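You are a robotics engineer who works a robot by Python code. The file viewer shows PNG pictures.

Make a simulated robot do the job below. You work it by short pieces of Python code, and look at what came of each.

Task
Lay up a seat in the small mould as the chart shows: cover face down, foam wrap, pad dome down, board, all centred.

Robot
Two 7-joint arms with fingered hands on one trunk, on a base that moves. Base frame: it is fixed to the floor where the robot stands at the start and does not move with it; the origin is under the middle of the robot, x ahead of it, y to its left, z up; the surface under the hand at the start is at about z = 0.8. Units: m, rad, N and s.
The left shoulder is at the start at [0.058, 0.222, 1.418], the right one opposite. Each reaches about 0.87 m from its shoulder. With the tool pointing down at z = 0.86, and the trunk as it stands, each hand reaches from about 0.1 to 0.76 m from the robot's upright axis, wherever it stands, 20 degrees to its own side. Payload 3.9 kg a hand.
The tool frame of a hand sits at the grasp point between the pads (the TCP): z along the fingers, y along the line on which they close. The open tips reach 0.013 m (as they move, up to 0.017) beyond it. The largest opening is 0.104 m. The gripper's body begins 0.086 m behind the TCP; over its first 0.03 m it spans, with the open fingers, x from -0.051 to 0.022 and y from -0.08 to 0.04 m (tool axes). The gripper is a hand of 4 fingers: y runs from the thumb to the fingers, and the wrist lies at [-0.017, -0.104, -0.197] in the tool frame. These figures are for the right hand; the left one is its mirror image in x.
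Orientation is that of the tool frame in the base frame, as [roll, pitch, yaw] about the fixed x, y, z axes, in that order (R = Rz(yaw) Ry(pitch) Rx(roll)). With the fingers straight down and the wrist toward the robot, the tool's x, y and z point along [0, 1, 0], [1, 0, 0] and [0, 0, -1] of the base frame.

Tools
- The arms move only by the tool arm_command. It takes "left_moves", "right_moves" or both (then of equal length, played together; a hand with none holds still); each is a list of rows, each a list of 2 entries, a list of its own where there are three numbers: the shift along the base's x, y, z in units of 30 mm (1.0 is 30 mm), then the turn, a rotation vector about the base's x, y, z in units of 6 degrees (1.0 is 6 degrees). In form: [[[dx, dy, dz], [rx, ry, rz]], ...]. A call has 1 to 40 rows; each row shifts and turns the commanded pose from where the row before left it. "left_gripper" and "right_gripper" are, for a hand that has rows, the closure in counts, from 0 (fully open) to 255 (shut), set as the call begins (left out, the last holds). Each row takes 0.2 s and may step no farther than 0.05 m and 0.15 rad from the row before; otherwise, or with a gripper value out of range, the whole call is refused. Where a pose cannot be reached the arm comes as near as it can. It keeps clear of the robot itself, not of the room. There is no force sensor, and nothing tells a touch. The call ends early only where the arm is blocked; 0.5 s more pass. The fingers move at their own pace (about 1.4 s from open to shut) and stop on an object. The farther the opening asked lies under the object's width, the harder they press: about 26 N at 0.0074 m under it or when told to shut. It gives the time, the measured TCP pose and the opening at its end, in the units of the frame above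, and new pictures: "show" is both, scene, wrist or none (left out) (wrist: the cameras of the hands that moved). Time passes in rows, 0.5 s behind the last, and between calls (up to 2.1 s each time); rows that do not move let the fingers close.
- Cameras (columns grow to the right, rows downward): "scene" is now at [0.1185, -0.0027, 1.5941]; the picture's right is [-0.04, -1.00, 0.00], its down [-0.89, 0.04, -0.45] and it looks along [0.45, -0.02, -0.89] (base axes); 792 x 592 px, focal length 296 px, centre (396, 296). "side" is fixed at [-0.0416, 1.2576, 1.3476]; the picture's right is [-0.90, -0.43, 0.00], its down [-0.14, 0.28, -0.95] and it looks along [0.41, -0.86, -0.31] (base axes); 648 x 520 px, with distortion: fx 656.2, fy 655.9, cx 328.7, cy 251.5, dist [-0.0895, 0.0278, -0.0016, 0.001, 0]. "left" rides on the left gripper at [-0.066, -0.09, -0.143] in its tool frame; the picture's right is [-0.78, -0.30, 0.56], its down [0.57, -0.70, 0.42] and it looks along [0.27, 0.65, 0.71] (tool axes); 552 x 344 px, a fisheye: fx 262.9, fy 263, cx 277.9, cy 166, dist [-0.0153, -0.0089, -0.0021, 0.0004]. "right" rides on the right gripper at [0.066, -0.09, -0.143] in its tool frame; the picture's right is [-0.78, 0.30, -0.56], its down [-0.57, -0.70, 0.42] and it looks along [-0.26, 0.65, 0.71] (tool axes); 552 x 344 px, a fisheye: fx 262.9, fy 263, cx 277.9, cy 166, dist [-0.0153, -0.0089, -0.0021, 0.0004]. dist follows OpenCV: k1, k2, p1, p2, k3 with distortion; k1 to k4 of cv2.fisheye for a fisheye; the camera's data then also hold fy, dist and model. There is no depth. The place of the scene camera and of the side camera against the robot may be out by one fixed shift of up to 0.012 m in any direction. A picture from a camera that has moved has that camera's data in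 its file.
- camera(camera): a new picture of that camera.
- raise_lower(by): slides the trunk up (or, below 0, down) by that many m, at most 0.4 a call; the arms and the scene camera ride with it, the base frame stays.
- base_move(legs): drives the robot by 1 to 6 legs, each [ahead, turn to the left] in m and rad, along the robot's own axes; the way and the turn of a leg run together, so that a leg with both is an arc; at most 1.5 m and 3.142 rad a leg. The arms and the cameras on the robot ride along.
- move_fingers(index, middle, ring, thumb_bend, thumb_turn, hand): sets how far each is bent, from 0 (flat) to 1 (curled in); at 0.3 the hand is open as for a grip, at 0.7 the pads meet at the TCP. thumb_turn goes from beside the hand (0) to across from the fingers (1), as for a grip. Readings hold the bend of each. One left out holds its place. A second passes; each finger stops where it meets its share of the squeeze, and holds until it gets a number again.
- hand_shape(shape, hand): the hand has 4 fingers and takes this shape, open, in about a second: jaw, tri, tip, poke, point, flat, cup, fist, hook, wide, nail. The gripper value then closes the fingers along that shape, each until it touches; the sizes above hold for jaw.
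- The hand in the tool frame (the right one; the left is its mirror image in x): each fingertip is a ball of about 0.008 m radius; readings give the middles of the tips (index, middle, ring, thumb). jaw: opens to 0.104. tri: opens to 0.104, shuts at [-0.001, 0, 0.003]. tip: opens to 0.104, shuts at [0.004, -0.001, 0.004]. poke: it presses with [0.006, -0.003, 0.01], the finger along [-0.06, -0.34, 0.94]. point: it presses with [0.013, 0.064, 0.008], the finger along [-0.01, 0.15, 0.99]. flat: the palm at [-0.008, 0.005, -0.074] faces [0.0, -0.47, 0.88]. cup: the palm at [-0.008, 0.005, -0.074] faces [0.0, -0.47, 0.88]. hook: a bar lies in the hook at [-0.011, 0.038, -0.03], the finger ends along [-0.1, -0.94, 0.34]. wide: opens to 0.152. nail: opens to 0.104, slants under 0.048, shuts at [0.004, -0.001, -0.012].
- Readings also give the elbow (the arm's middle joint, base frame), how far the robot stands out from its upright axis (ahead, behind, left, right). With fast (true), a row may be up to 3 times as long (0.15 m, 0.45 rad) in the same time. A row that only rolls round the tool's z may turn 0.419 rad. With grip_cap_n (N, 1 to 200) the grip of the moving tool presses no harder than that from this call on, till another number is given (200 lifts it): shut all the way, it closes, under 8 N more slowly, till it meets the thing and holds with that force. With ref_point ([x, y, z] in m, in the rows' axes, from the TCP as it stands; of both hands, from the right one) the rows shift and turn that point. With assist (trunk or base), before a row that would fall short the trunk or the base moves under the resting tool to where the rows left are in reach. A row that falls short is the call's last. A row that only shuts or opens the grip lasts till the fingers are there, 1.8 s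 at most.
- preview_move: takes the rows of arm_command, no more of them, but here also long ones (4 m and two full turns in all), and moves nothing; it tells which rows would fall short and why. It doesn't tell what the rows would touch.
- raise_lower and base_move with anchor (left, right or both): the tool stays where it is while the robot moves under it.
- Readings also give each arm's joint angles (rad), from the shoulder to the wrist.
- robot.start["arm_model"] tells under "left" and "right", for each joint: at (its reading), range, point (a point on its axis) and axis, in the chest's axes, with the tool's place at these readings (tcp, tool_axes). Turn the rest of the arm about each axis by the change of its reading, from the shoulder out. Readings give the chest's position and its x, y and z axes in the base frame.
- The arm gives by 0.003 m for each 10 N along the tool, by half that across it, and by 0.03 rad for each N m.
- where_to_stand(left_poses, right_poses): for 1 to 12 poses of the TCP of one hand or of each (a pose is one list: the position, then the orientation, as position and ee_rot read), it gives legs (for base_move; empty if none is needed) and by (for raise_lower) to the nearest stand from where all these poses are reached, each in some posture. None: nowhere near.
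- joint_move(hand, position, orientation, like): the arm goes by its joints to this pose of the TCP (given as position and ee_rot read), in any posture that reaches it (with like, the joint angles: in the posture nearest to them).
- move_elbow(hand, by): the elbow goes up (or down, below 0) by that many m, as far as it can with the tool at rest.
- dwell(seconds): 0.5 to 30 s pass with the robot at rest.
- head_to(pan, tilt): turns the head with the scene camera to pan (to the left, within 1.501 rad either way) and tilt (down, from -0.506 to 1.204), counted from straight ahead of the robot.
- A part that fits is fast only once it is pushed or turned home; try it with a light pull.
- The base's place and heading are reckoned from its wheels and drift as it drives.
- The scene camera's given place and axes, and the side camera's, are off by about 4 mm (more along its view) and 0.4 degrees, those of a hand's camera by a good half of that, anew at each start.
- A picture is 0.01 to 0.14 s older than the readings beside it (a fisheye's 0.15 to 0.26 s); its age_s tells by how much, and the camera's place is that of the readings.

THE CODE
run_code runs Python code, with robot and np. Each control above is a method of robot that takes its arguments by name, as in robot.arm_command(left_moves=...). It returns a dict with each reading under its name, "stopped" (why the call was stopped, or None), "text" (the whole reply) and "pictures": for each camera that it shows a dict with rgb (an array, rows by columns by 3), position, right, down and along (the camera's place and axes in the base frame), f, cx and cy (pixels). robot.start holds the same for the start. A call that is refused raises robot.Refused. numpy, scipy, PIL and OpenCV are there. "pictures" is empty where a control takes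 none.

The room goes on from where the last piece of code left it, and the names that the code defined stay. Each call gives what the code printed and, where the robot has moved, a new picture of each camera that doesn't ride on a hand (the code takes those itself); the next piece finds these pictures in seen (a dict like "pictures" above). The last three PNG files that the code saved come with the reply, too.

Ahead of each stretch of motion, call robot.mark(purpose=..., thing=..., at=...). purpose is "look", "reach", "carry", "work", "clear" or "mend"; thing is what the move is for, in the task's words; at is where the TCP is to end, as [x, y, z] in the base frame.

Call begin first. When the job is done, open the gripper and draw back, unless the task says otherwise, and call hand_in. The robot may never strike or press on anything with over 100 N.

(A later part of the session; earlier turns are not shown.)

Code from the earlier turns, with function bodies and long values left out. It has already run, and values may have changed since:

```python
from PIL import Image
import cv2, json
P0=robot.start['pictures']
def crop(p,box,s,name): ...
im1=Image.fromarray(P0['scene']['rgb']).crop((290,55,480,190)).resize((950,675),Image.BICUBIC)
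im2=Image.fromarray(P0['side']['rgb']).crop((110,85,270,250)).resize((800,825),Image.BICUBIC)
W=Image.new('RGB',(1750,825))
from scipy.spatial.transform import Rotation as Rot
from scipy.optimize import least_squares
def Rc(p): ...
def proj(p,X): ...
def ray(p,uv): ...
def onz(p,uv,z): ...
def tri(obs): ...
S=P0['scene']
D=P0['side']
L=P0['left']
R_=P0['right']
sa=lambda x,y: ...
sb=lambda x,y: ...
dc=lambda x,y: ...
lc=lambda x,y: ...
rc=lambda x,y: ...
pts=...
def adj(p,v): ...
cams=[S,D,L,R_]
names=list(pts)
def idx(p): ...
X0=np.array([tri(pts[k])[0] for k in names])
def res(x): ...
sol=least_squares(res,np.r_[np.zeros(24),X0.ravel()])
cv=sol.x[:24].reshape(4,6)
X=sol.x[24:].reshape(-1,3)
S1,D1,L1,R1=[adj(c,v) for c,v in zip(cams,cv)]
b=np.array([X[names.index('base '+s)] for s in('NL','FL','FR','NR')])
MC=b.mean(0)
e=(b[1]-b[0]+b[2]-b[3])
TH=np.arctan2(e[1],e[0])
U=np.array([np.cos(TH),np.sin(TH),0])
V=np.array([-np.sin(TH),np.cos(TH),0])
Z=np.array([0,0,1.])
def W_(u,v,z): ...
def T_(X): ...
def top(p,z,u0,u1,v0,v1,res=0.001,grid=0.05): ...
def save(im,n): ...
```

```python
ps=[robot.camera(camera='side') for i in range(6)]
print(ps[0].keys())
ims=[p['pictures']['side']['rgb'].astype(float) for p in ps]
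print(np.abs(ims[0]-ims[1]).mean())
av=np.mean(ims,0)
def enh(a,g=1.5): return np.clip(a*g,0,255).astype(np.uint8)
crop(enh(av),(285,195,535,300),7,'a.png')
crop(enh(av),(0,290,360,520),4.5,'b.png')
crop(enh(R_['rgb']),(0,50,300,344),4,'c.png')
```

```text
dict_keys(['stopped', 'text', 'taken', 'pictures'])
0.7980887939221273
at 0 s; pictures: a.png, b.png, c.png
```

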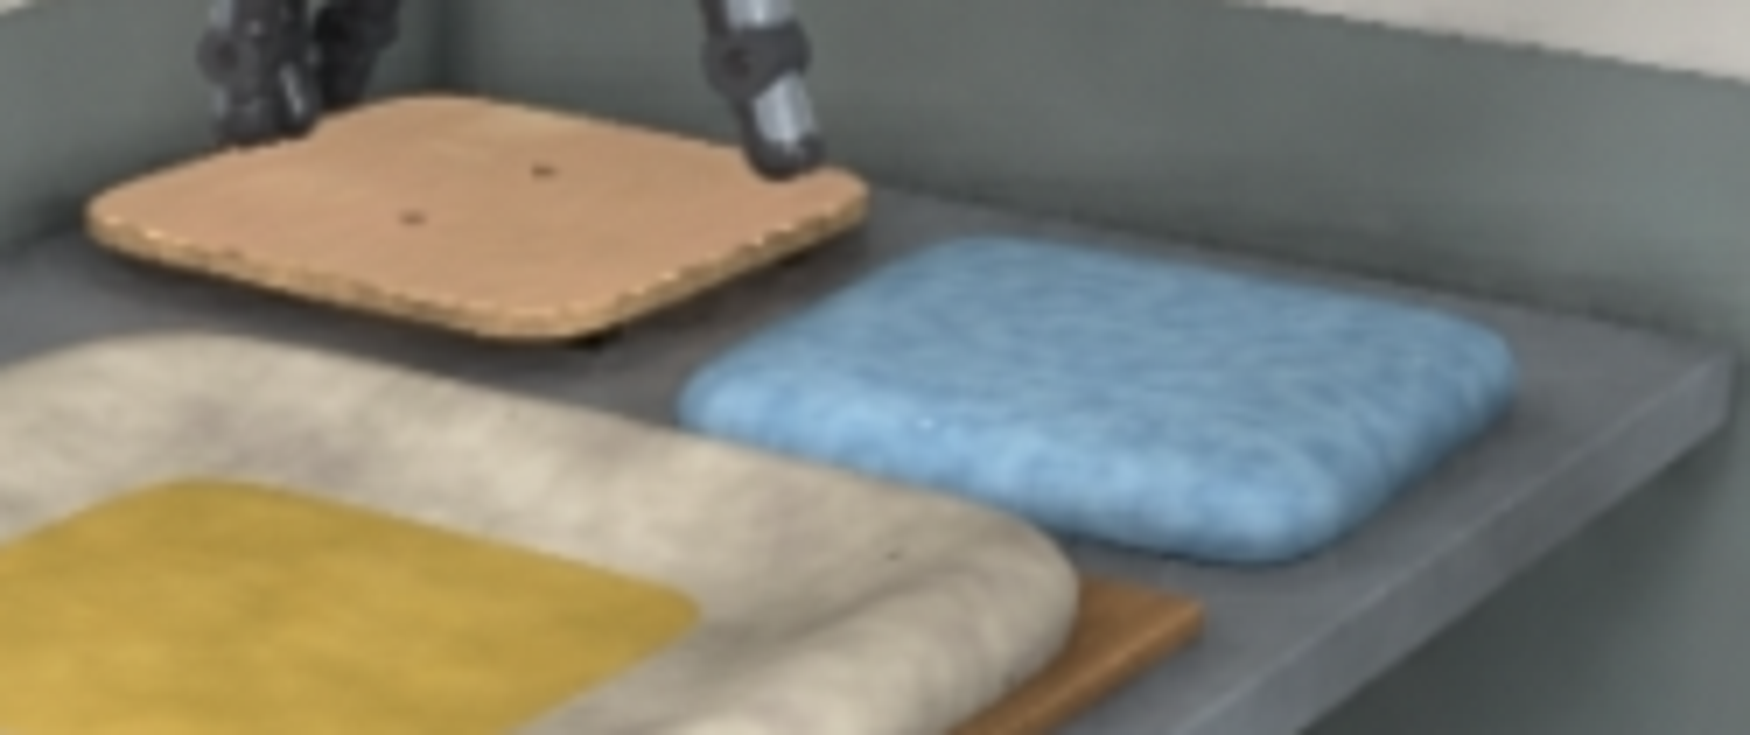

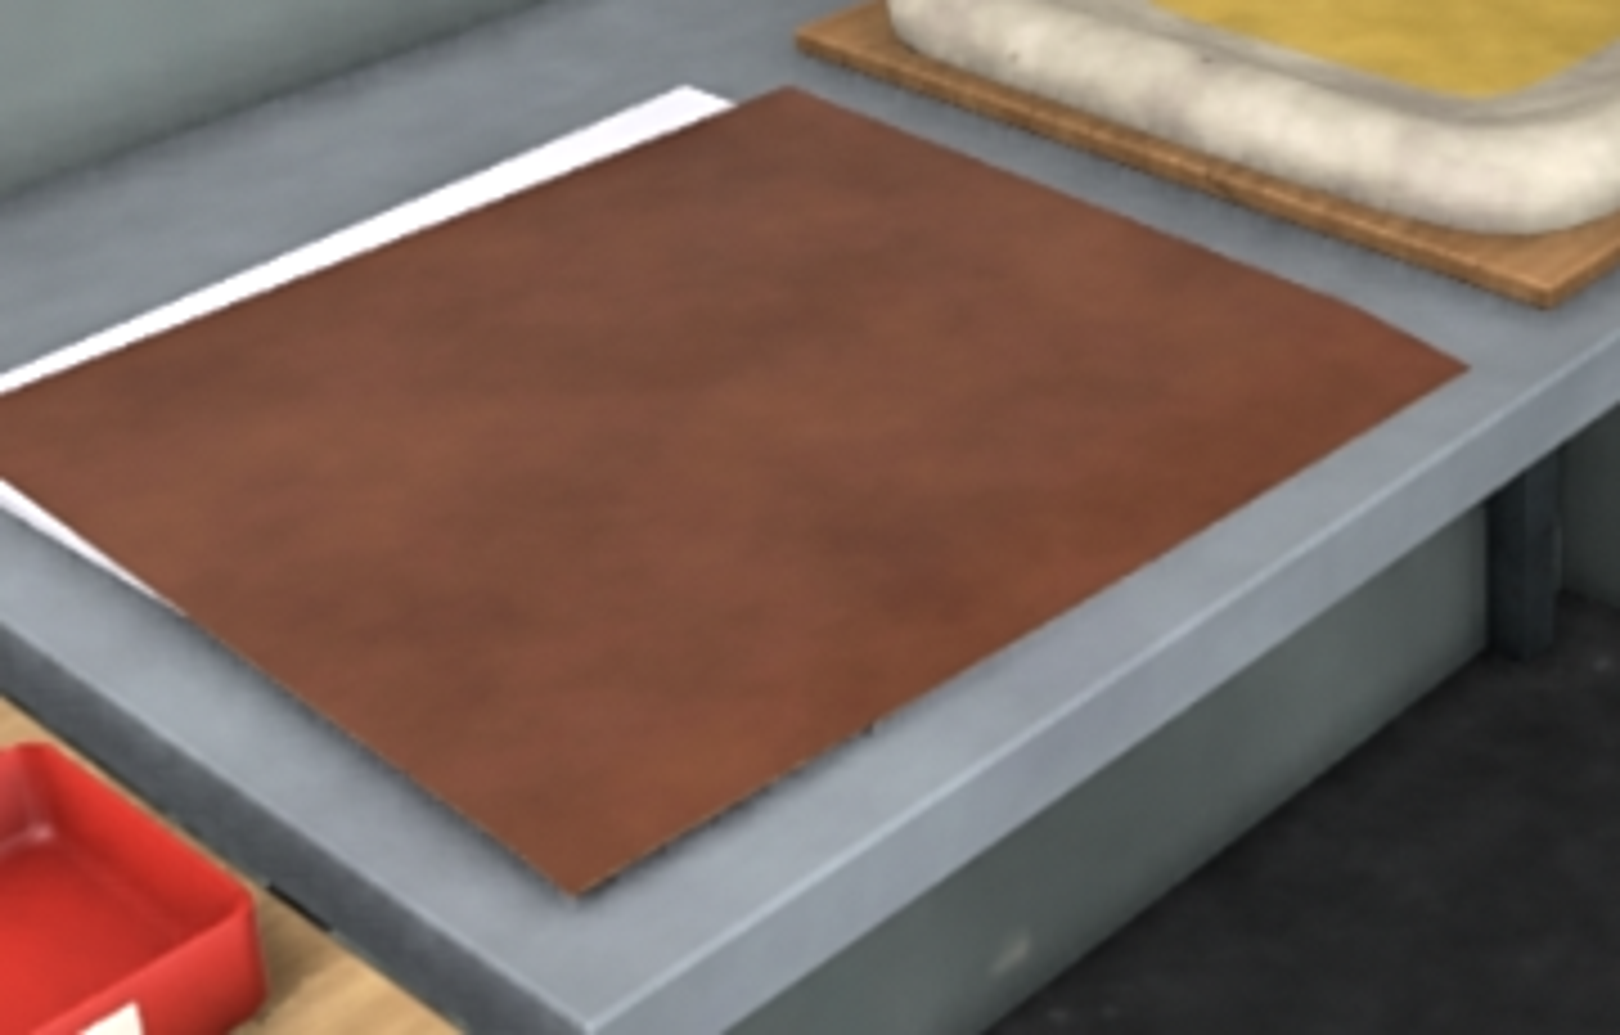

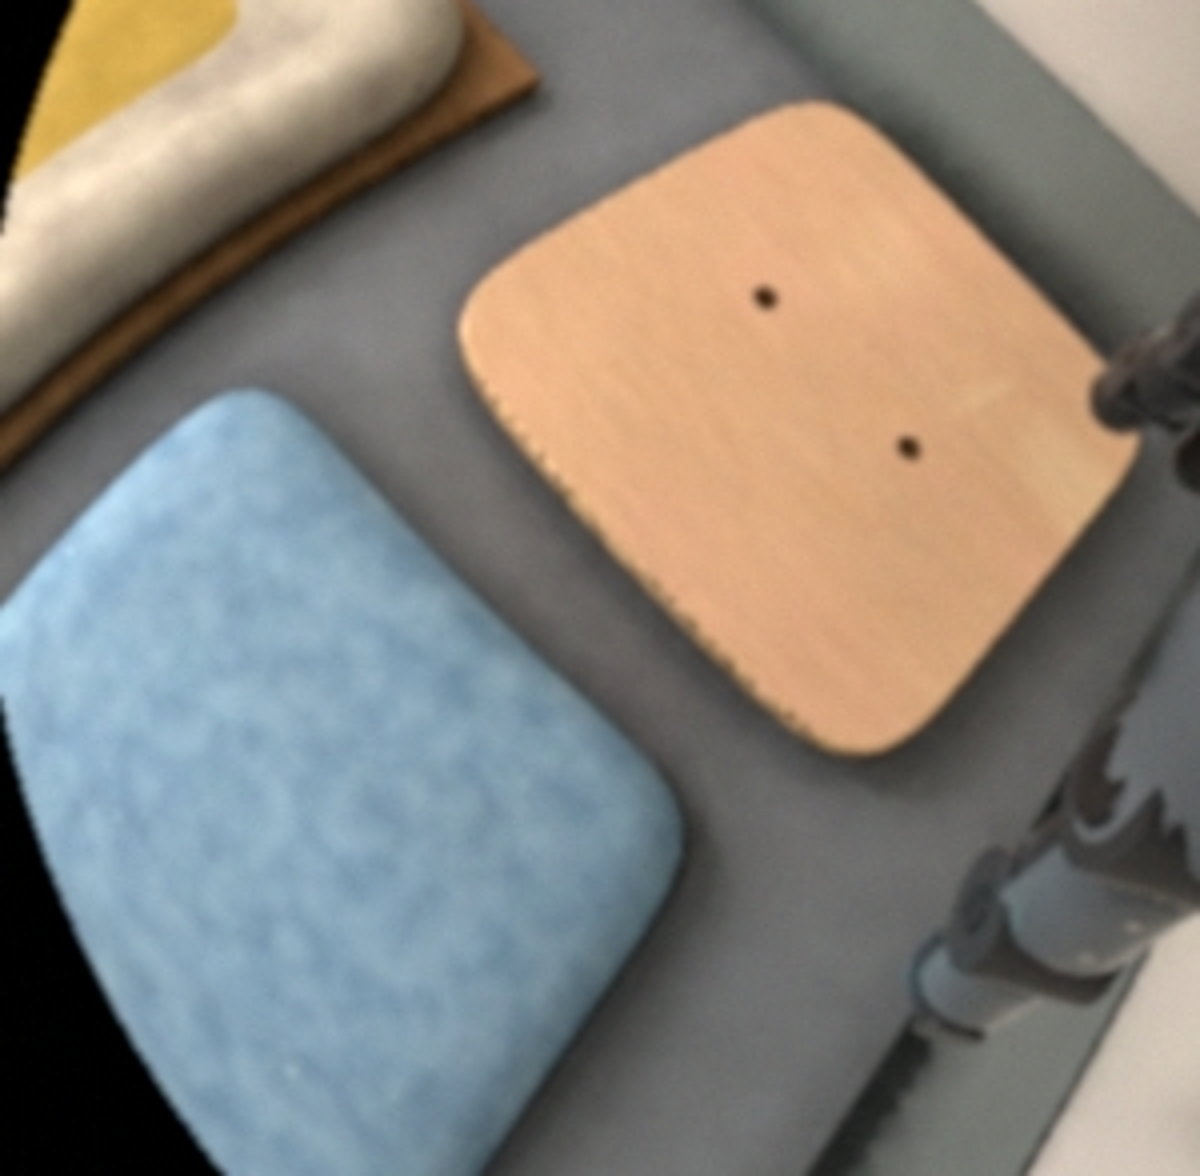

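```python
AM=robot.start['arm_model']
def rotm(a,t):
    K=np.array([[0,-a[2],a[1]],[a[2],0,-a[0]],[-a[1],a[0],0]]);return np.eye(3)+np.sin(t)*K+(1-np.cos(t))*K@K
MOD={}
for h in('left','right'):
    m=AM[h];ax=np.array(m['axis']);ax/=np.linalg.norm(ax,axis=1)[:,None]
    Rt=Rot.from_matrix(np.array(m['tool_axes']).T).as_matrix()
    MOD[h]=(np.array(m['at']),np.array(m['point']),ax,np.array(m['tcp']),Rt,np.array(m['range']))
def fk(h,q,full=False):
    q0,pt,ax,tcp,Rt,rg=MOD[h];Rm=np.eye(3);t=np.zeros(3);P=[];A=[]
    for i in range(7):
        P.append(Rm@pt[i]+t);A.append(Rm@ax[i])
        r=rotm(ax[i],q[i]-q0[i]);t=t+Rm@(pt[i]-r@pt[i]);Rm=Rm@r
    p=Rm@tcp+t
    return (p,Rm@Rt,np.array(P),np.array(A)) if full else (p,Rm@Rt)
def ik(h,p,Rm,q,it=60,qn=None,marg=0.02):
    rg=MOD[h][5];q=np.array(q,float);mid=rg.mean(1);hw=(rg[:,1]-rg[:,0])/2
    for k in range(it):
        pp,RR,P,A=fk(h,q,True)
        e=np.r_[p-pp,0.3*Rot.from_matrix(Rm@RR.T).as_rotvec()]
        J=np.vstack([np.cross(A,pp-P).T,0.3*A.T])
        Ji=J.T@np.linalg.inv(J@J.T+1e-4*np.eye(6))
        dq=Ji@e
        if k<it-10:
            s=(q-mid)/hw
            g=-0.15*s**5 + (0 if qn is None else 0.03*(qn-q))
            dq+=(np.eye(7)-Ji@J)@g
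        n=np.abs(dq).max()
        if n>0.3:dq*=0.3/n
        q=np.clip(q+dq,rg[:,0]+marg,rg[:,1]-marg)
    pp,RR,P,A=fk(h,q,True)
    err=np.linalg.norm(np.r_[p-pp,0.3*Rot.from_matrix(Rm@RR.T).as_rotvec()])
    return q,err,P
def toolR(alpha,yaw=0,roll=0):
    # alpha: pitch below horizontal (deg), palm down; yaw about z (deg); roll about tool z
    a=np.radians(alpha);z=np.array([np.cos(a),0,-np.sin(a)]);y=np.array([np.sin(a),0,np.cos(a)]);x=np.cross(y,z)
    return rotm(Z,np.radians(yaw))@np.array([x,y,z]).T@rotm(Z,np.radians(roll))
print(toolR(90))
def chk(h,stand,cz,p,Rm,q=None):
    # stand=(u,v,heading deg) in table coords; p,Rm in table coords
    Rb=rotm(Z,np.radians(stand[2]));pc=Rb.T@(np.array(p)-np.array([stand[0],stand[1],cz]))
    q,err,P=ik(h,pc,Rb.T@Rm,MOD[h][0] if q is None else q,qn=np.array([0,0.45,0,1.6,0,-0.5,0]))
    return q,err,P
print('robot in table coords',T_([0,0,0]))
for pix in [(1150,760),(1165,710),(1330,590),(1380,600),(1190,850)]:
    print([onz(L1,np.array(pix)/2.5,z)[:2] for z in(0.2,0.3)])
for st in [(-0.6,0.2,0),(-0.6,0.2,25),(-0.6,0.1,35),(-0.65,0.1,35),(-0.6,0.0,45)]:
  for cz in(1.41,1.3):
    print(st,cz)
    for h,v in(('left',0.59),('right',0.35)):
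        q,e,P=chk(h,st,cz,[-0.26,v,0.81],toolR(35,10));print('  pick',h,q.round(2),round(e,3),P[3].round(2),P[5].round(2))
for st in [(-0.6,0.2,0),(-0.6,0.2,-15),(-0.55,0.2,-15),(-0.55,0.1,-8)]:
  for cz in(1.3,1.2):
    print(st,cz)
    for h,v in(('left',0.12),('right',-0.12)):
        q,e,P=chk(h,st,cz,[0.16,v,0.89],toolR(95,0));print('  place',h,q.round(2),round(e,3),P[3].round(2),P[5].round(2))
```

```text
[[ 0.  1.  0.]
 [ 1.  0.  0.]
 [ 0.  0. -1.]]
robot in table coords [-0.5342 -0.1776  0.    ]
[array([0.1754, 0.19  ]), array([0.1857, 0.1945])]
[array([0.2277, 0.1385]), array([0.2328, 0.1482])]
[array([ 0.1994, -0.1757]), array([ 0.2073, -0.1349])]
[array([ 0.1205, -0.2453]), array([ 0.1363, -0.1976])]
[array([0.01  , 0.1913]), array([0.0367, 0.1957])]
(-0.6, 0.2, 0) 1.41
  pick left [-0.41  0.18 -0.09  0.97  0.25  1.03  0.02] 0.0 [-0.03  0.27 -0.27] [ 0.12  0.37 -0.57]
  pick right [ 0.11 -0.38 -1.55  0.2   1.48  1.42 -0.67] 0.088 [ 0.1  -0.09 -0.26] [ 0.13  0.02 -0.59]
(-0.6, 0.2, 0) 1.3
  pick left [-0.73  0.16 -0.03  1.6   0.17  0.71  0.04] 0.0 [-0.11  0.25 -0.23] [ 0.12  0.37 -0.46]
  pick right [-0.52 -0.22 -0.97  1.26  0.6   0.88 -0.99] 0.0 [-0.04 -0.13 -0.25] [ 0.13  0.1  -0.46]
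(-0.6, 0.2, 25) 1.41
  pick left [-0.11  0.19 -0.43  0.83  0.19  0.94  0.01] 0.0 [ 0.06  0.26 -0.29] [ 0.26  0.28 -0.57]
  pick right [-0.15 -0.33 -0.65  0.61  0.79  1.37 -0.73] 0.0 [ 0.06 -0.11 -0.27] [ 0.15  0.03 -0.57]
(-0.6, 0.2, 25) 1.3
  pick left [-0.4   0.28 -0.36  1.51  0.13  0.56  0.02] 0.0 [-0.02  0.29 -0.27] [ 0.26  0.28 -0.46]
  pick right [-0.6  -0.18 -0.78  1.45  0.74  1.03 -1.06] 0.0 [-0.06 -0.14 -0.25] [ 0.15  0.03 -0.46]
(-0.6, 0.1, 35) 1.41
  pick left [ 0.48  0.34 -1.72  0.48  1.44  1.2   0.01] 0.007 [ 0.21  0.28 -0.25] [ 0.36  0.31 -0.57]
  pick right [ 0.17 -0.29 -1.06  0.49  1.53  1.6  -0.86] 0.044 [ 0.13 -0.11 -0.26] [ 0.21  0.05 -0.56]
(-0.6, 0.1, 35) 1.3
  pick left [-0.06  0.43 -0.49  1.23  0.17  0.61  0.2 ] 0.0 [ 0.08  0.33 -0.27] [ 0.37  0.31 -0.46]
  pick right [-0.35 -0.31 -0.75  1.23  0.93  1.23 -1.18] 0.0 [ 0.01 -0.11 -0.26] [ 0.21  0.09 -0.46]
(-0.65, 0.1, 35) 1.41
  pick left [ 0.56  0.27 -1.77  0.44  1.53  1.15  0.  ] 0.025 [ 0.23  0.26 -0.24] [ 0.4   0.28 -0.55]
  pick right [ 0.27 -0.28 -1.    0.42  1.57  1.53 -0.81] 0.031 [ 0.15 -0.11 -0.26] [ 0.25  0.03 -0.56]
(-0.65, 0.1, 35) 1.3
  pick left [ 0.06  0.35 -0.5   1.11  0.18  0.59  0.18] 0.0 [ 0.11  0.31 -0.27] [ 0.41  0.29 -0.46]
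  pick right [-0.28 -0.3  -0.65  1.26  0.96  1.14 -1.18] 0.0 [ 0.02 -0.12 -0.27] [ 0.26  0.06 -0.46]
(-0.6, 0.0, 45) 1.41
  pick left [ 0.68  0.28 -1.96  0.38  1.56  1.12  0.17] 0.064 [ 0.25  0.26 -0.23] [ 0.46  0.3  -0.51]
  pick right [ 0.29 -0.28 -0.88  0.48  1.55  1.63 -0.94] 0.094 [ 0.16 -0.12 -0.26] [ 0.28  0.04 -0.55]
(-0.6, 0.0, 45) 1.3
  pick left [ 0.42  0.37 -0.75  0.61  0.23  0.86  0.4 ] 0.0 [ 0.22  0.3  -0.24] [ 0.49  0.32 -0.46]
  pick right [ 0.06 -0.38 -0.66  0.9   1.2   1.46 -1.2 ] 0.007 [ 0.11 -0.1  -0.26] [ 0.3   0.11 -0.47]
(-0.6, 0.2, 0) 1.3
  place left [ 1.38 -0.08 -2.02  0.41  1.55 -0.7   1.07] 0.05 [ 0.34  0.11 -0.08] [ 0.64 -0.03 -0.21]
  place right [ 0.95  0.33 -0.19  0.49  0.47 -0.86  0.02] 0.0 [ 0.34 -0.27 -0.13] [ 0.67 -0.34 -0.21]
(-0.6, 0.2, 0) 1.2
  place left [ 1.5  -0.15 -1.75  0.22  1.53 -0.87  0.84] 0.019 [ 0.34  0.08 -0.05] [ 0.66 -0.05 -0.11]
  place right [ 0.89  0.38 -0.09  0.87  0.39 -1.18  0.07] 0.0 [ 0.33 -0.29 -0.14] [ 0.67 -0.34 -0.11]
(-0.6, 0.2, -15) 1.3
  place left [ 0.97  0.05 -0.43  0.55  0.09 -0.98  0.82] 0.0 [ 0.33  0.18 -0.14] [ 0.67  0.11 -0.21]
  place right [ 1.24  0.1  -1.47  0.18  1.66 -0.65  0.04] 0.07 [ 0.35 -0.16 -0.1 ] [ 0.68 -0.16 -0.23]
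(-0.6, 0.2, -15) 1.2
  place left [ 0.95  0.1  -0.33  0.88  0.06 -1.28  0.74] 0.0 [ 0.33  0.2  -0.15] [ 0.67  0.11 -0.11]
  place right [ 1.38  0.29 -1.45  0.44  1.55 -0.79  0.19] 0.025 [ 0.37 -0.2  -0.04] [ 0.72 -0.15 -0.11]
(-0.55, 0.2, -15) 1.3
  place left [ 0.71  0.05 -0.39  0.97 -0.06 -1.18  0.83] 0.0 [ 0.29  0.2  -0.2 ] [ 0.62  0.1  -0.21]
  place right [ 1.13  0.14 -0.68  0.34  0.79 -0.76  0.08] 0.0 [ 0.35 -0.19 -0.1 ] [ 0.69 -0.16 -0.21]
(-0.55, 0.2, -15) 1.2
  place left [ 0.77  0.09 -0.34  1.19 -0.01 -1.43  0.76] 0.0 [ 0.3   0.21 -0.19] [ 0.62  0.1  -0.11]
  place right [ 1.01  0.16 -0.27  0.8   0.39 -1.15  0.1 ] 0.0 [ 0.34 -0.21 -0.13] [ 0.69 -0.16 -0.11]
(-0.55, 0.1, -8) 1.3
  place left [ 0.66  0.09 -0.37  1.06  0.01 -1.16  0.66] 0.0 [ 0.28  0.21 -0.21] [ 0.61  0.12 -0.21]
  place right [ 0.81  0.1  -0.33  0.84  0.23 -1.01  0.29] 0.0 [ 0.31 -0.21 -0.18] [ 0.65 -0.15 -0.21]
(-0.55, 0.1, -8) 1.2
  place left [ 0.72  0.13 -0.34  1.27  0.07 -1.42  0.63] 0.0 [ 0.29  0.22 -0.2 ] [ 0.61  0.12 -0.11]
  place right [ 0.84  0.16 -0.3   1.1   0.26 -1.28  0.3 ] 0.0 [ 0.32 -0.22 -0.17] [ 0.65 -0.15 -0.11]
at 0 s; pictures: none, as the robot has not moved
```

```python
from scipy.interpolate import PchipInterpolator, CubicSpline
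ST=dict(robot.start)
HANDS=('left','right')
def meas(h): return np.array(ST[h+'_position']),Rot.from_euler('xyz',ST[h+'_ee_rot']).as_matrix()
CMD={h:meas(h) for h in HANDS}
def sync():
    for h in HANDS: CMD[h]=meas(h)
def upd(r):
    for k,v in r.items():
        if k not in('pictures','text'): ST[k]=v
    if r.get('stopped'): print('STOPPED',r['stopped'])
    return r
def RW(Rt): return rotm(Z,TH)@Rt
def RT(Rw): return rotm(Z,-TH)@Rw
def ang(a,b): return np.linalg.norm(Rot.from_matrix(a@b.T).as_rotvec())
def plan(wp,step=0.04,rstep=0.12,ease=True,n=None):
    """wp: {hand:[(p,R),...]} in base frame, the same count for each hand. Smooth path from CMD."""
    W={h:[CMD[h]]+list(w) for h,w in wp.items()};m=len(next(iter(W.values())))
    d=[max(max(np.linalg.norm(w[i+1][0]-w[i][0])/step,ang(w[i+1][1],w[i][1])/rstep,1e-3) for w in W.values()) for i in range(m-1)]
    t=np.r_[0,np.cumsum(d)];N=n or int(np.ceil(t[-1]))+(1 if ease and t[-1]>1.5 else 0)
    while True:
        wgt=np.ones(N)
        if ease and N>2: wgt[0]=0.55;wgt[-1]=0.45
        s=np.r_[0,np.cumsum(wgt)];s=s/s[-1]*t[-1];out={};ok=True
        for h,w in W.items():
            P=PchipInterpolator(t,np.array([x[0] for x in w]))(s)
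            Q=Rot.from_matrix(np.array([x[1] for x in w])).as_quat()
            for i in range(1,m):
                if Q[i]@Q[i-1]<0:Q[i]*=-1
            Rs=Rot.from_quat((CubicSpline(t,Q,bc_type='natural') if m>2 else PchipInterpolator(t,Q))(s)).as_matrix()
            out[h]=list(zip(P[1:],Rs[1:]))
            if np.linalg.norm(np.diff(P,axis=0),axis=1).max()>0.049 or max(ang(Rs[i+1],Rs[i]) for i in range(N))>0.147: ok=False
        if ok: return out
        N+=1
def rows(path):
    o={}
    for h,ps in path.items():
        p0,R0=CMD[h];rr=[]
        for p,Rm in ps:
            rr.append([((p-p0)/0.03).tolist(),(Rot.from_matrix(Rm@R0.T).as_rotvec()/np.radians(6)).tolist()]);p0,R0=p,Rm
        o[h+'_moves']=rr
    return o
def pv(path):
    r=robot.preview_move(**rows(path));print(len(next(iter(path.values()))),'rows:',r['text'][:900]);return r
def rep():
    for h in HANDS:
        p,Rm=meas(h);pc,Rcm=CMD[h]
        print(h,'T',T_(p),'err mm',((T_(p)-T_(pc))*1000).round(1),'rot',(RT(np.eye(3))@Rot.from_matrix(Rm@Rcm.T).as_rotvec()).round(3),'w',ST[h+'_grip_width'],'q',np.round(ST[h+'_joint angles'],2),'elb',T_(ST[h+'_elbow']).round(2))
    print('t',ST['time_s'],'chest',ST['chest position'],'base',ST['robot x, y, heading'])
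def tips(h):
    p,Rm=meas(h);return np.array([T_(p+Rm@np.array(t)) for t in ST[h+'_fingertips']])
def go(path,**kw):
    r=upd(robot.arm_command(**rows(path),**kw))
    for h in path: CMD[h]=path[h][-1]
    if r.get('stopped'): print(r['text'][:600])
    rep();return r
# travel posture (robot frame = base frame now)
tuck={'left':[(np.array([0.41,0.21,1.06]),toolR(55,-11))],'right':[(np.array([0.45,-0.07,1.06]),toolR(55,-11))]}
tuck={'left':[(np.array([0.43,0.135,1.06]),toolR(55,-8))],'right':[(np.array([0.40,-0.135,1.06]),toolR(55,-8))]}
pth=plan(tuck);r=pv(pth);print(r.keys())
A=(-0.70,0.39,9)
for nm,u,z,al in[('touch',-0.225,0.785,55),('pinch',-0.262,0.805,30),('mid',-0.12,1.05,45),('top',0.05,1.25,50)]:
    for h,v in(('left',0.605),('right',0.335)):
        q,e,P=chk(h,A,1.30,[u,v,z],toolR(al,-2));print(nm,h,q.round(2),round(e,3),P[3].round(2),P[5].round(2))
```

```text
10 rows: every row is in reach
left fingertips at the last pose, as now bent (base frame): [[0.477, 0.116, 1.092], [0.481, 0.139, 1.091], [0.482, 0.163, 1.095], [0.381, 0.142, 1.025]]
right fingertips at the last pose, as now bent (base frame): [[0.45, -0.129, 1.091], [0.448, -0.152, 1.091], [0.442, -0.175, 1.094], [0.351, -0.127, 1.025]]
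dict_keys(['stopped', 'text', 'every row is in reach', 'left fingertips at the last pose, as now bent (base frame)', 'right fingertips at the last pose, as now bent (base frame)', 'pictures'])
touch left [-0.37 -0.05 -0.29  1.58 -0.12  0.   -0.01] 0.0 [-0.01  0.2  -0.28] [ 0.31  0.19 -0.41]
touch right [-0.62 -0.38 -0.18  1.73  0.38  0.08 -0.93] 0.08 [-0.05 -0.1  -0.24] [ 0.24 -0.16 -0.43]
pinch left [-0.41  0.1  -0.42  1.44  0.17  0.67 -0.19] 0.0 [-0.02  0.24 -0.28] [ 0.25  0.2  -0.49]
pinch right [-0.55 -0.1  -0.5   1.5   0.52  0.84 -0.72] 0.0 [-0.05 -0.17 -0.26] [ 0.2  -0.1  -0.49]
mid left [-0.06  0.12 -0.37  2.   -0.32 -0.5   0.4 ] 0.0 [ 0.08  0.25 -0.29] [ 0.4   0.18 -0.18]
mid right [-0.15  0.12 -0.5   2.   -1.05 -0.76  1.06] 0.0 [ 0.05 -0.24 -0.29] [ 0.35 -0.12 -0.18]
top left [ 0.8   0.22 -0.26  1.56  0.05 -0.95  0.4 ] 0.0 [ 0.31  0.25 -0.17] [0.58 0.15 0.03]
top right [ 0.69  0.16 -0.22  1.7  -0.39 -1.17  0.6 ] 0.0 [ 0.29 -0.23 -0.2 ] [ 0.53 -0.15  0.03]
at 0 s; pictures: scene, side
```

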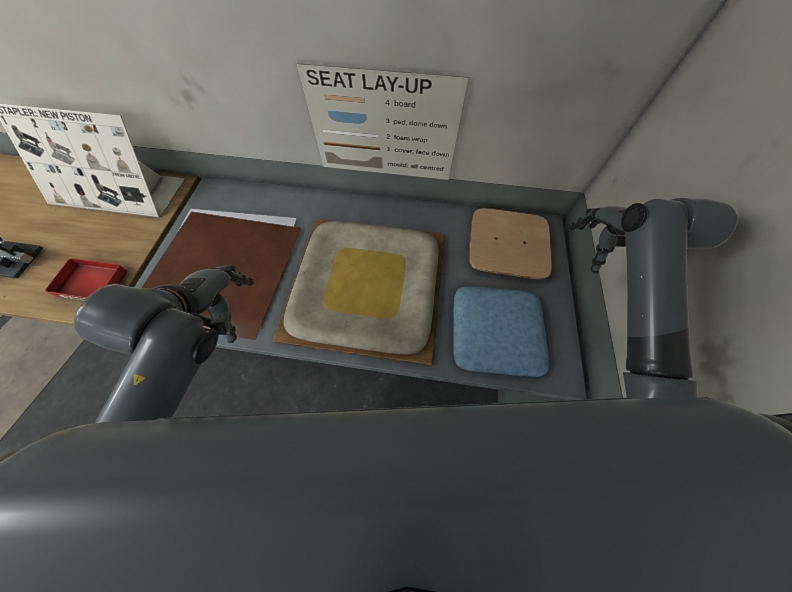

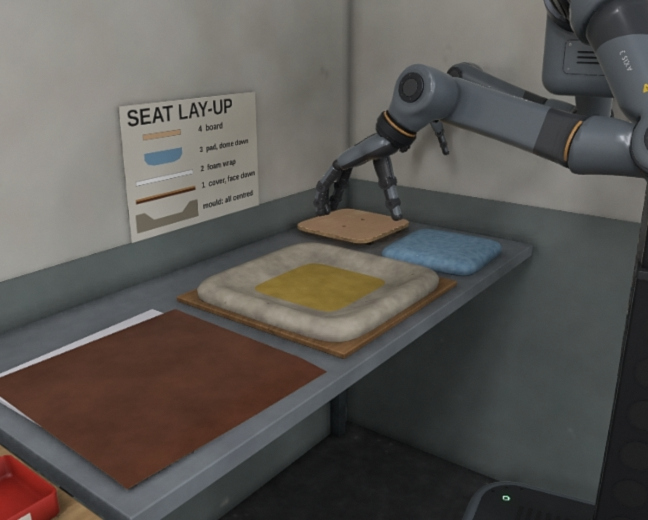

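```python
def drive(st,legs):
    u,v,h=st[0],st[1],np.radians(st[2])
    for d,t in legs:
        if abs(t)<1e-6: u+=d*np.cos(h);v+=d*np.sin(h)
        else: u+=d/t*(np.sin(h+t)-np.sin(h));v+=-d/t*(np.cos(h+t)-np.cos(h))
        h+=t
    return np.array([u,v,np.degrees(h)])
def stand():
    x,y,h=ST['robot x, y, heading'];t=T_([x,y,0]);return np.array([t[0],t[1],np.degrees(h-TH)])
def solve_legs(goal,a1=0.0,a3=0.12,st=None):
    st=stand() if st is None else st
    b=np.arctan2(goal[1]-st[1],goal[0]-st[0])
    f=lambda x:(drive(st,[(a1,x[0]),(x[1],0),(a3,x[2])])-np.array(goal))*[1,1,0.01]
    s=least_squares(f,[b-np.radians(st[2]),np.hypot(goal[0]-st[0],goal[1]-st[1]),np.radians(goal[2])-b]).x
    return [[a1,float(s[0])],[float(s[1]),0.0],[a3,float(s[2])]]
A=(-0.71,0.41,6)
legs=solve_legs(A);print(legs)
robot.mark(purpose='reach',thing='cover',at=W_(-0.225,0.605,0.80).tolist())
go(pth)
r=upd(robot.base_move(legs=legs[:1]));sync();print(r['text'][:1500]);print(stand())
```

```text
[[0.0, 1.8112670904228778], [0.5470452004748931, 0.0], [0.12, -1.893324341180815]]
STOPPED stopped in row 1 (right hand): the arm was blocked; the commanded pose is now the measured one
time_s: 1.3
left_position: [0.3705, 0.3015, 1.0634]
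left_ee_rot: [3.141, 0.0, 1.57]
left_grip_width: 0.1035
left_shape: jaw
left_bend: [0.3, 0.3, 0.3, 0.3, 0.98]
left_fingertips: [[-0.0119, 0.0579, 0.0032], [0.0113, 0.0604, 0.004], [0.035, 0.06, 0.0004], [-0.0002, -0.0597, 0.0007]]
left_joint angles: [-0.609, 0.606, -0.093, 2.506, 0.246, -1.15, 0.408]
left_elbow: [-0.0764, 0.3754, 1.2085]
right_position: [0.5047, -0.4474, 1.0391]
right_ee_rot: [-3.141, 0.001, 1.571]
right_grip_width: 0.1038
right_shape: jaw
right_bend: [0.3, 0.3, 0.3, 0.3, 0.98]
right_fingertips: [[0.0124, 0.0587, 0.0031], [-0
left T [-0.2261  0.1874  1.0634] err mm [-89.4 152.6   3.4] rot [-0.071  0.607  0.134] w 0.1035 q [-0.61  0.61 -0.09  2.51  0.25 -1.15  0.41] elb [-0.68  0.18  1.21]
right T [ 0.0448 -0.5235  1.0391] err mm [ 160.9 -287.5  -20.9] rot [-0.072  0.608  0.135] w 0.1038 q [-0.15  0.71  0.1   1.9   0.67 -1.1   0.1 ] elb [-0.4  -0.57  1.2 ]
t 1.3 chest [-0.0005, -0.0001, 1.4141] base [-0.0001, 0.0005, -0.0]
time_s: 5.9
left_position: [-0.3712, 0.3002, 1.0641]
left_ee_rot: [-3.141, 0.0, -2.936]
left_grip_width: 0.1035
left_shape: jaw
left_bend: [0.3, 0.3, 0.3, 0.3, 0.98]
left_fingertips: [[-0.0119, 0.0579, 0.0032], [0.0113, 0.0604, 0.004], [0.035, 0.06, 0.0004], [-0.0002, -0.0597, 0.0007]]
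left_joint angles: [-0.609, 0.606, -0.093, 2.508, 0.246, -1.152, 0.41]
left_elbow: [-0.3521, -0.151, 1.212]
right_position: [0.3335, 0.5867, 1.0386]
right_ee_rot: [3.141, 0.0, -2.935]
right_grip_width: 0.1038
right_shape: jaw
right_bend: [0.3, 0.3, 0.3, 0.3, 0.98]
right_fingertips: [[0.0124, 0.0587, 0.0031], [-0.0109, 0.0602, 0.0037], [-0.0347, 0.0605, -0.0005], [0.0001, -0.0601, 0.0024]]
right_joint angles: [-0.154, 0.71, 0.105, 1.897, 0.67, -1.096, 0.101]
right_elbow: [0.3943, 0.1411, 1.1983]
trunk travel left (down, up): [-0.868, 0.072]
robot x, y, heading: [-0.0022, -0.0012, 1.781]
stands out: [0.583, 0.239, 0.448, 0.501]
chest position: [-0.0007, 0.0, 1.4141]
chest axes: [[-0.2064, 0.9785, -0.0001], [-0.9785, -0.2064, -0.0001], [-0.0001, 0.0001, 1.0]]
head pan, tilt: [-0.038, 1.108]
[ -0.5361  -0.1792 112.7453]
at 6 s; pictures: scene, side
```

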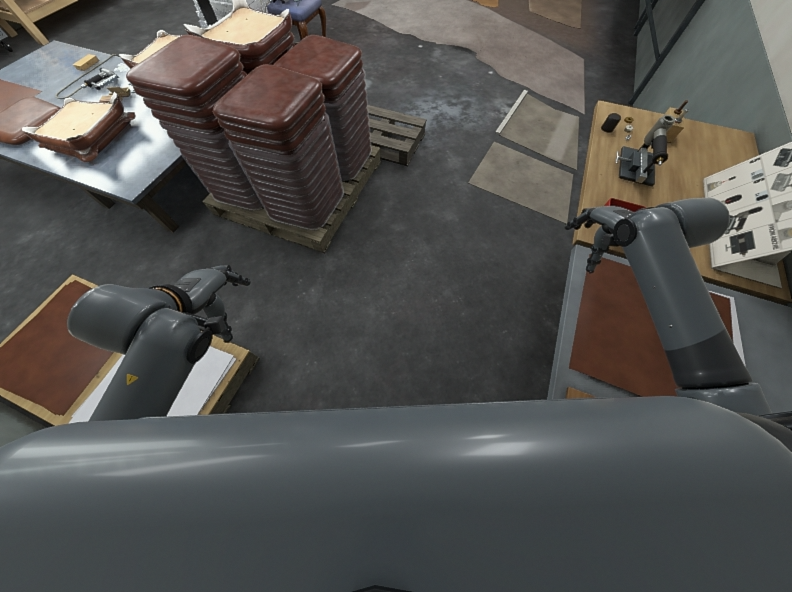

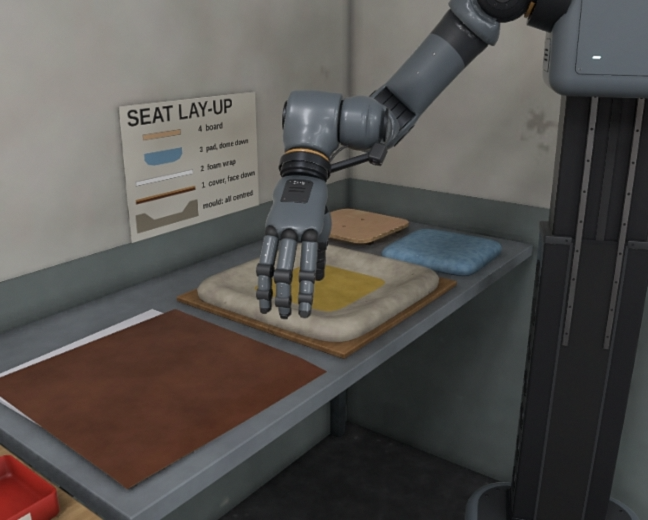

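```python
class Halt(Exception): pass
def go(path,**kw):
    r=upd(robot.arm_command(**rows(path),**kw))
    if r.get('stopped'):
        sync();rep();raise Halt(r['stopped'])
    for h in path: CMD[h]=path[h][-1]
    rep();return r
s=seen['scene'];print({k:v for k,v in s.items() if k!='rgb'})
for nm,px,z in[('pallet corner',(257,357),0.0),('pallet corner top',(250,350),0.14),('pallet top2',(75,275),0.14),('pallet top2',(75,275),0.4),('pal3',(225,412),0),('seats',(325,252),0),('seats',(205,215),0),('seats',(378,165),0)]:
    print(nm,T_(onz(s,px,z)))
crop(enh(s['rgb']),(0,230,330,460),4,'a.png')
c=robot.camera(camera='left')['pictures']['left'];crop(enh(c['rgb']),(0,0,552,344),2.5,'b.png')
c2=robot.camera(camera='right')['pictures']['right'];crop(enh(c2['rgb']),(0,0,552,344),2.5,'c.png')
```

```text
{'position': array([-0.022 ,  0.1165,  1.5947]), 'right': array([0.9858, 0.1679, 0.0001]), 'down': array([ 0.1503, -0.8821, -0.4465]), 'along': array([-0.0749,  0.4402, -0.8948]), 'f': 295.8, 'cx': 396.0, 'cy': 296.0, 'age_s': 0.11}
pallet corner [-1.4365  0.0654  0.    ]
pallet corner top [-1.4136  0.0724  0.14  ]
pallet top2 [-2.5909  0.1021  0.14  ]
pallet top2 [-2.2311  0.0718  0.4   ]
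pal3 [-1.4346 -0.2335  0.    ]
seats [-1.3988  0.818   0.    ]
seats [-2.3236  0.8071  0.    ]
seats [-1.3789  1.6919 -0.    ]
at 6 s; pictures: a.png, b.png, c.png
```

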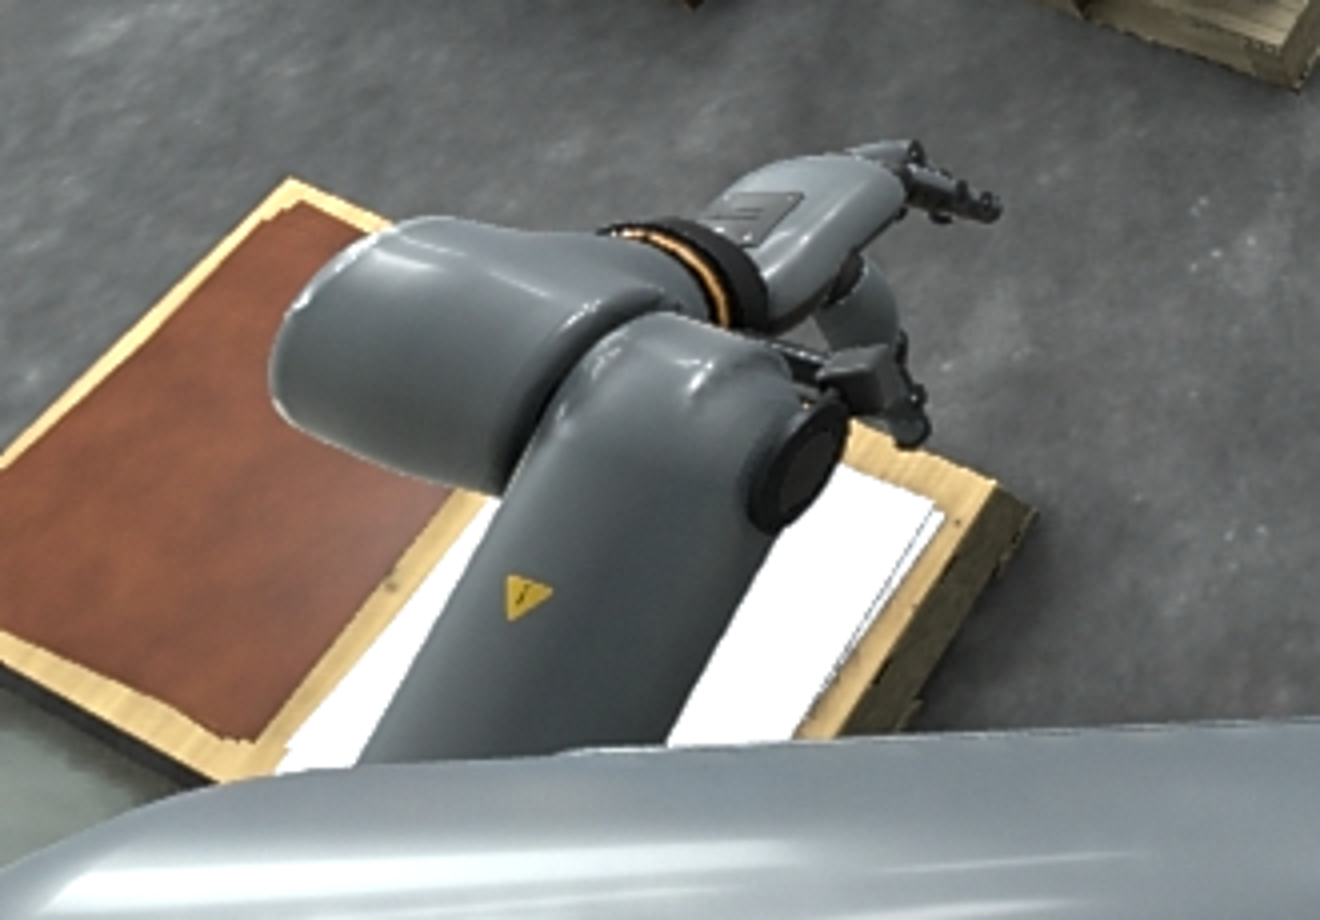

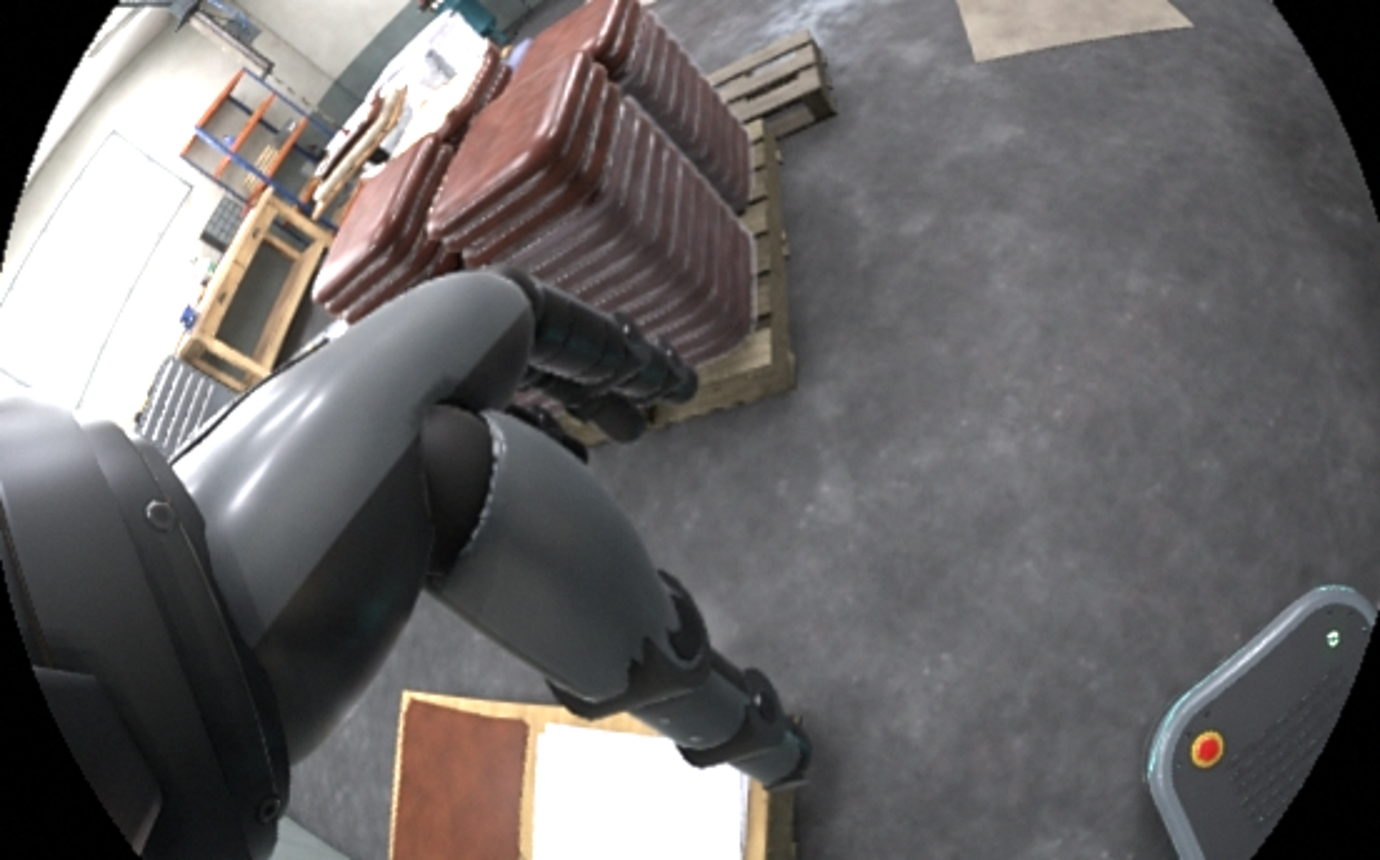

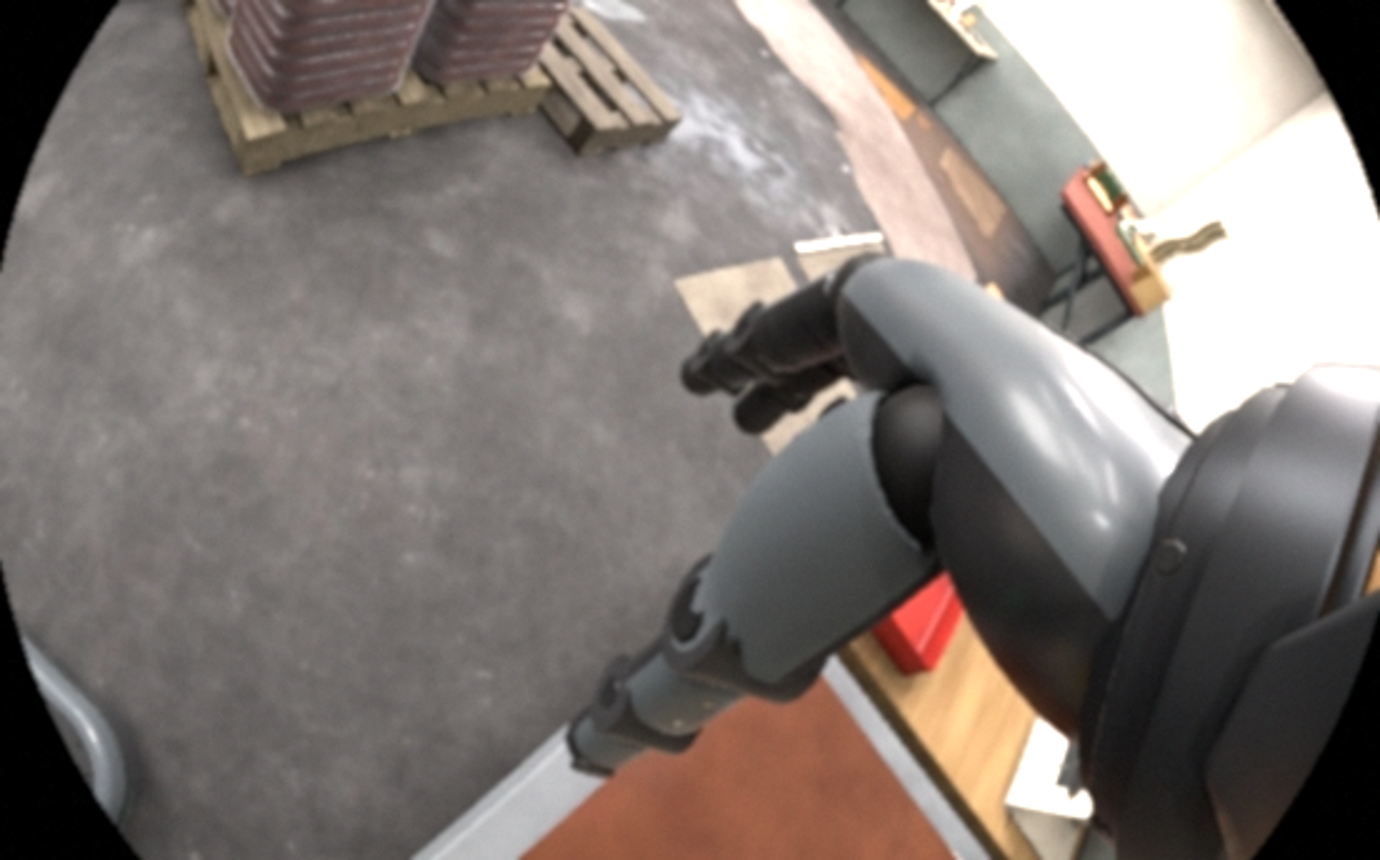

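```python
def RB(p,Rm):
    x,y,h=ST['robot x, y, heading'];Rb=rotm(Z,h);return (np.array([x,y,0])+Rb@np.array(p),Rb@Rm)
tuck={'left':[RB([0.46,0.16,1.06],toolR(55,-8))],'right':[RB([0.43,-0.14,1.06],toolR(55,-8))]}
pth=plan(tuck);r=pv(pth)
robot.mark(purpose='reach',thing='cover',at=W_(-0.225,0.605,0.80).tolist())
go(pth)
st=stand()
f=lambda x:(drive(st,[(x[1],x[0]),(0.12,x[2])])-np.array(A))*[1,1,0.01]
x=least_squares(f,[0,0.55,-1.9]).x;legs=[[float(x[1]),float(x[0])],[0.12,float(x[2])]];print(legs)
r=upd(robot.base_move(legs=legs));sync();print(stand());rep()
```

```text
10 rows: every row is in reach
left fingertips at the last pose, as now bent (base frame): [[-0.247, 0.465, 1.091], [-0.27, 0.465, 1.091], [-0.294, 0.461, 1.094], [-0.252, 0.366, 1.024]]
right fingertips at the last pose, as now bent (base frame): [[0.029, 0.497, 1.092], [0.052, 0.5, 1.092], [0.076, 0.5, 1.095], [0.048, 0.4, 1.025]]
left T [-0.8616  0.1819  1.0595] err mm [-0.1 -1.2 -0.5] rot [-0.001 -0.     0.005] w 0.1035 q [-0.6   0.17 -0.43  2.18 -0.48 -0.35  0.45] elb [-0.74 -0.35  1.16]
right T [-0.5724  0.2722  1.0604] err mm [0.9 0.7 0.4] rot [ 0.003 -0.     0.   ] w 0.1038 q [-0.7   0.05 -0.54  2.08 -1.34 -0.46  1.2 ] elb [-0.3  -0.19  1.18]
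t 8.5 chest [0.0005, -0.0003, 1.4162] base [-0.0022, -0.0012, 1.781]
[[0.5476843651752271, 0.048638606331137535], [0.12, -1.911695857089128]]
[-0.7125  0.4088  8.9827]
left T [-0.2821  0.6428  1.06  ] err mm [0. 0. 0.] rot [0. 0. 0.] w 0.1035 q [-0.59  0.18 -0.43  2.18 -0.46 -0.35  0.45] elb [-0.83  0.65  1.17]
right T [-0.2644  0.3397  1.0601] err mm [0. 0. 0.] rot [0. 0. 0.] w 0.1038 q [-0.7   0.05 -0.54  2.09 -1.34 -0.46  1.2 ] elb [-0.78  0.19  1.18]
t 16.5 chest [-0.0632, 0.6094, 1.416] base [-0.0663, 0.6093, -0.03]
at 17 s; pictures: scene, side
```

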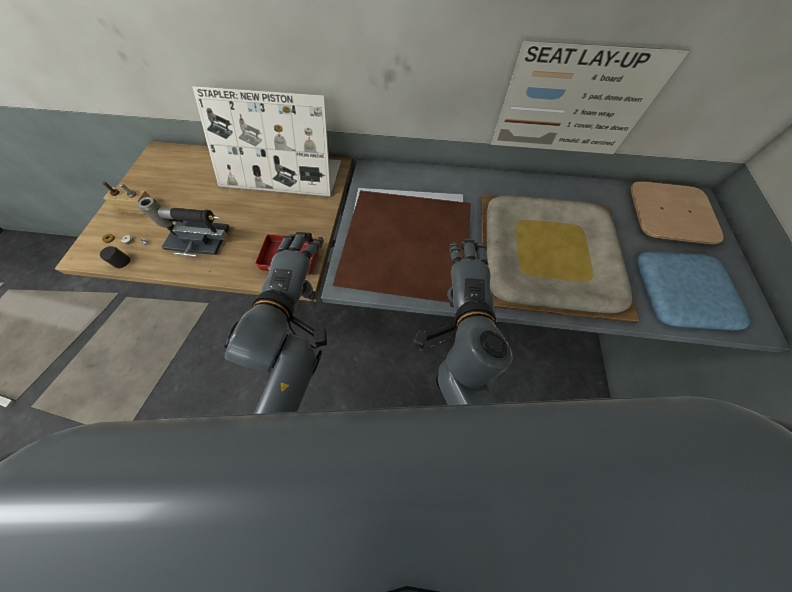

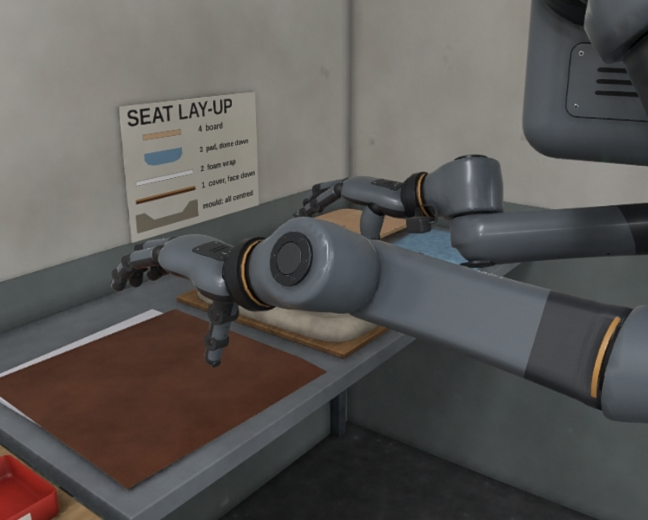

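```python
LM={k:T_(x) for k,x in zip(names,X)}
def cam(n): return robot.camera(camera=n)['pictures'][n]
def cams4(): return {n:cam(n) for n in('scene','left','right','side')}
C1=cams4()
def view(p,box,s,name,marks=None,g=1.4,lines=None):
    im=Image.fromarray(enh(p['rgb'],g)).crop(box);im=np.array(im.resize((int(im.width*s),int(im.height*s)),Image.BICUBIC))
    f=lambda Xt:((proj(p,W_(*Xt))[0]+0.5-np.array(box[:2]))*s)
    if marks is not None:
        for Xt in marks:
            if (W_(*Xt)-p['position'])@p['along']<0.01: continue
            x,y=f(Xt);cv2.circle(im,(int(x),int(y)),2,(0,255,0),-1)
    if name: save(im,name)
    return im
view(C1['scene'],(305,165,755,355),4,'a.png',list(LM.values()))
view(C1['left'],(0,0,552,344),3,'b.png',list(LM.values())+list(tips('left')))
view(C1['right'],(0,0,552,344),3,'c.png',list(LM.values())+list(tips('right')))
```

```text
at 17 s; pictures: a.png, b.png, c.png
```

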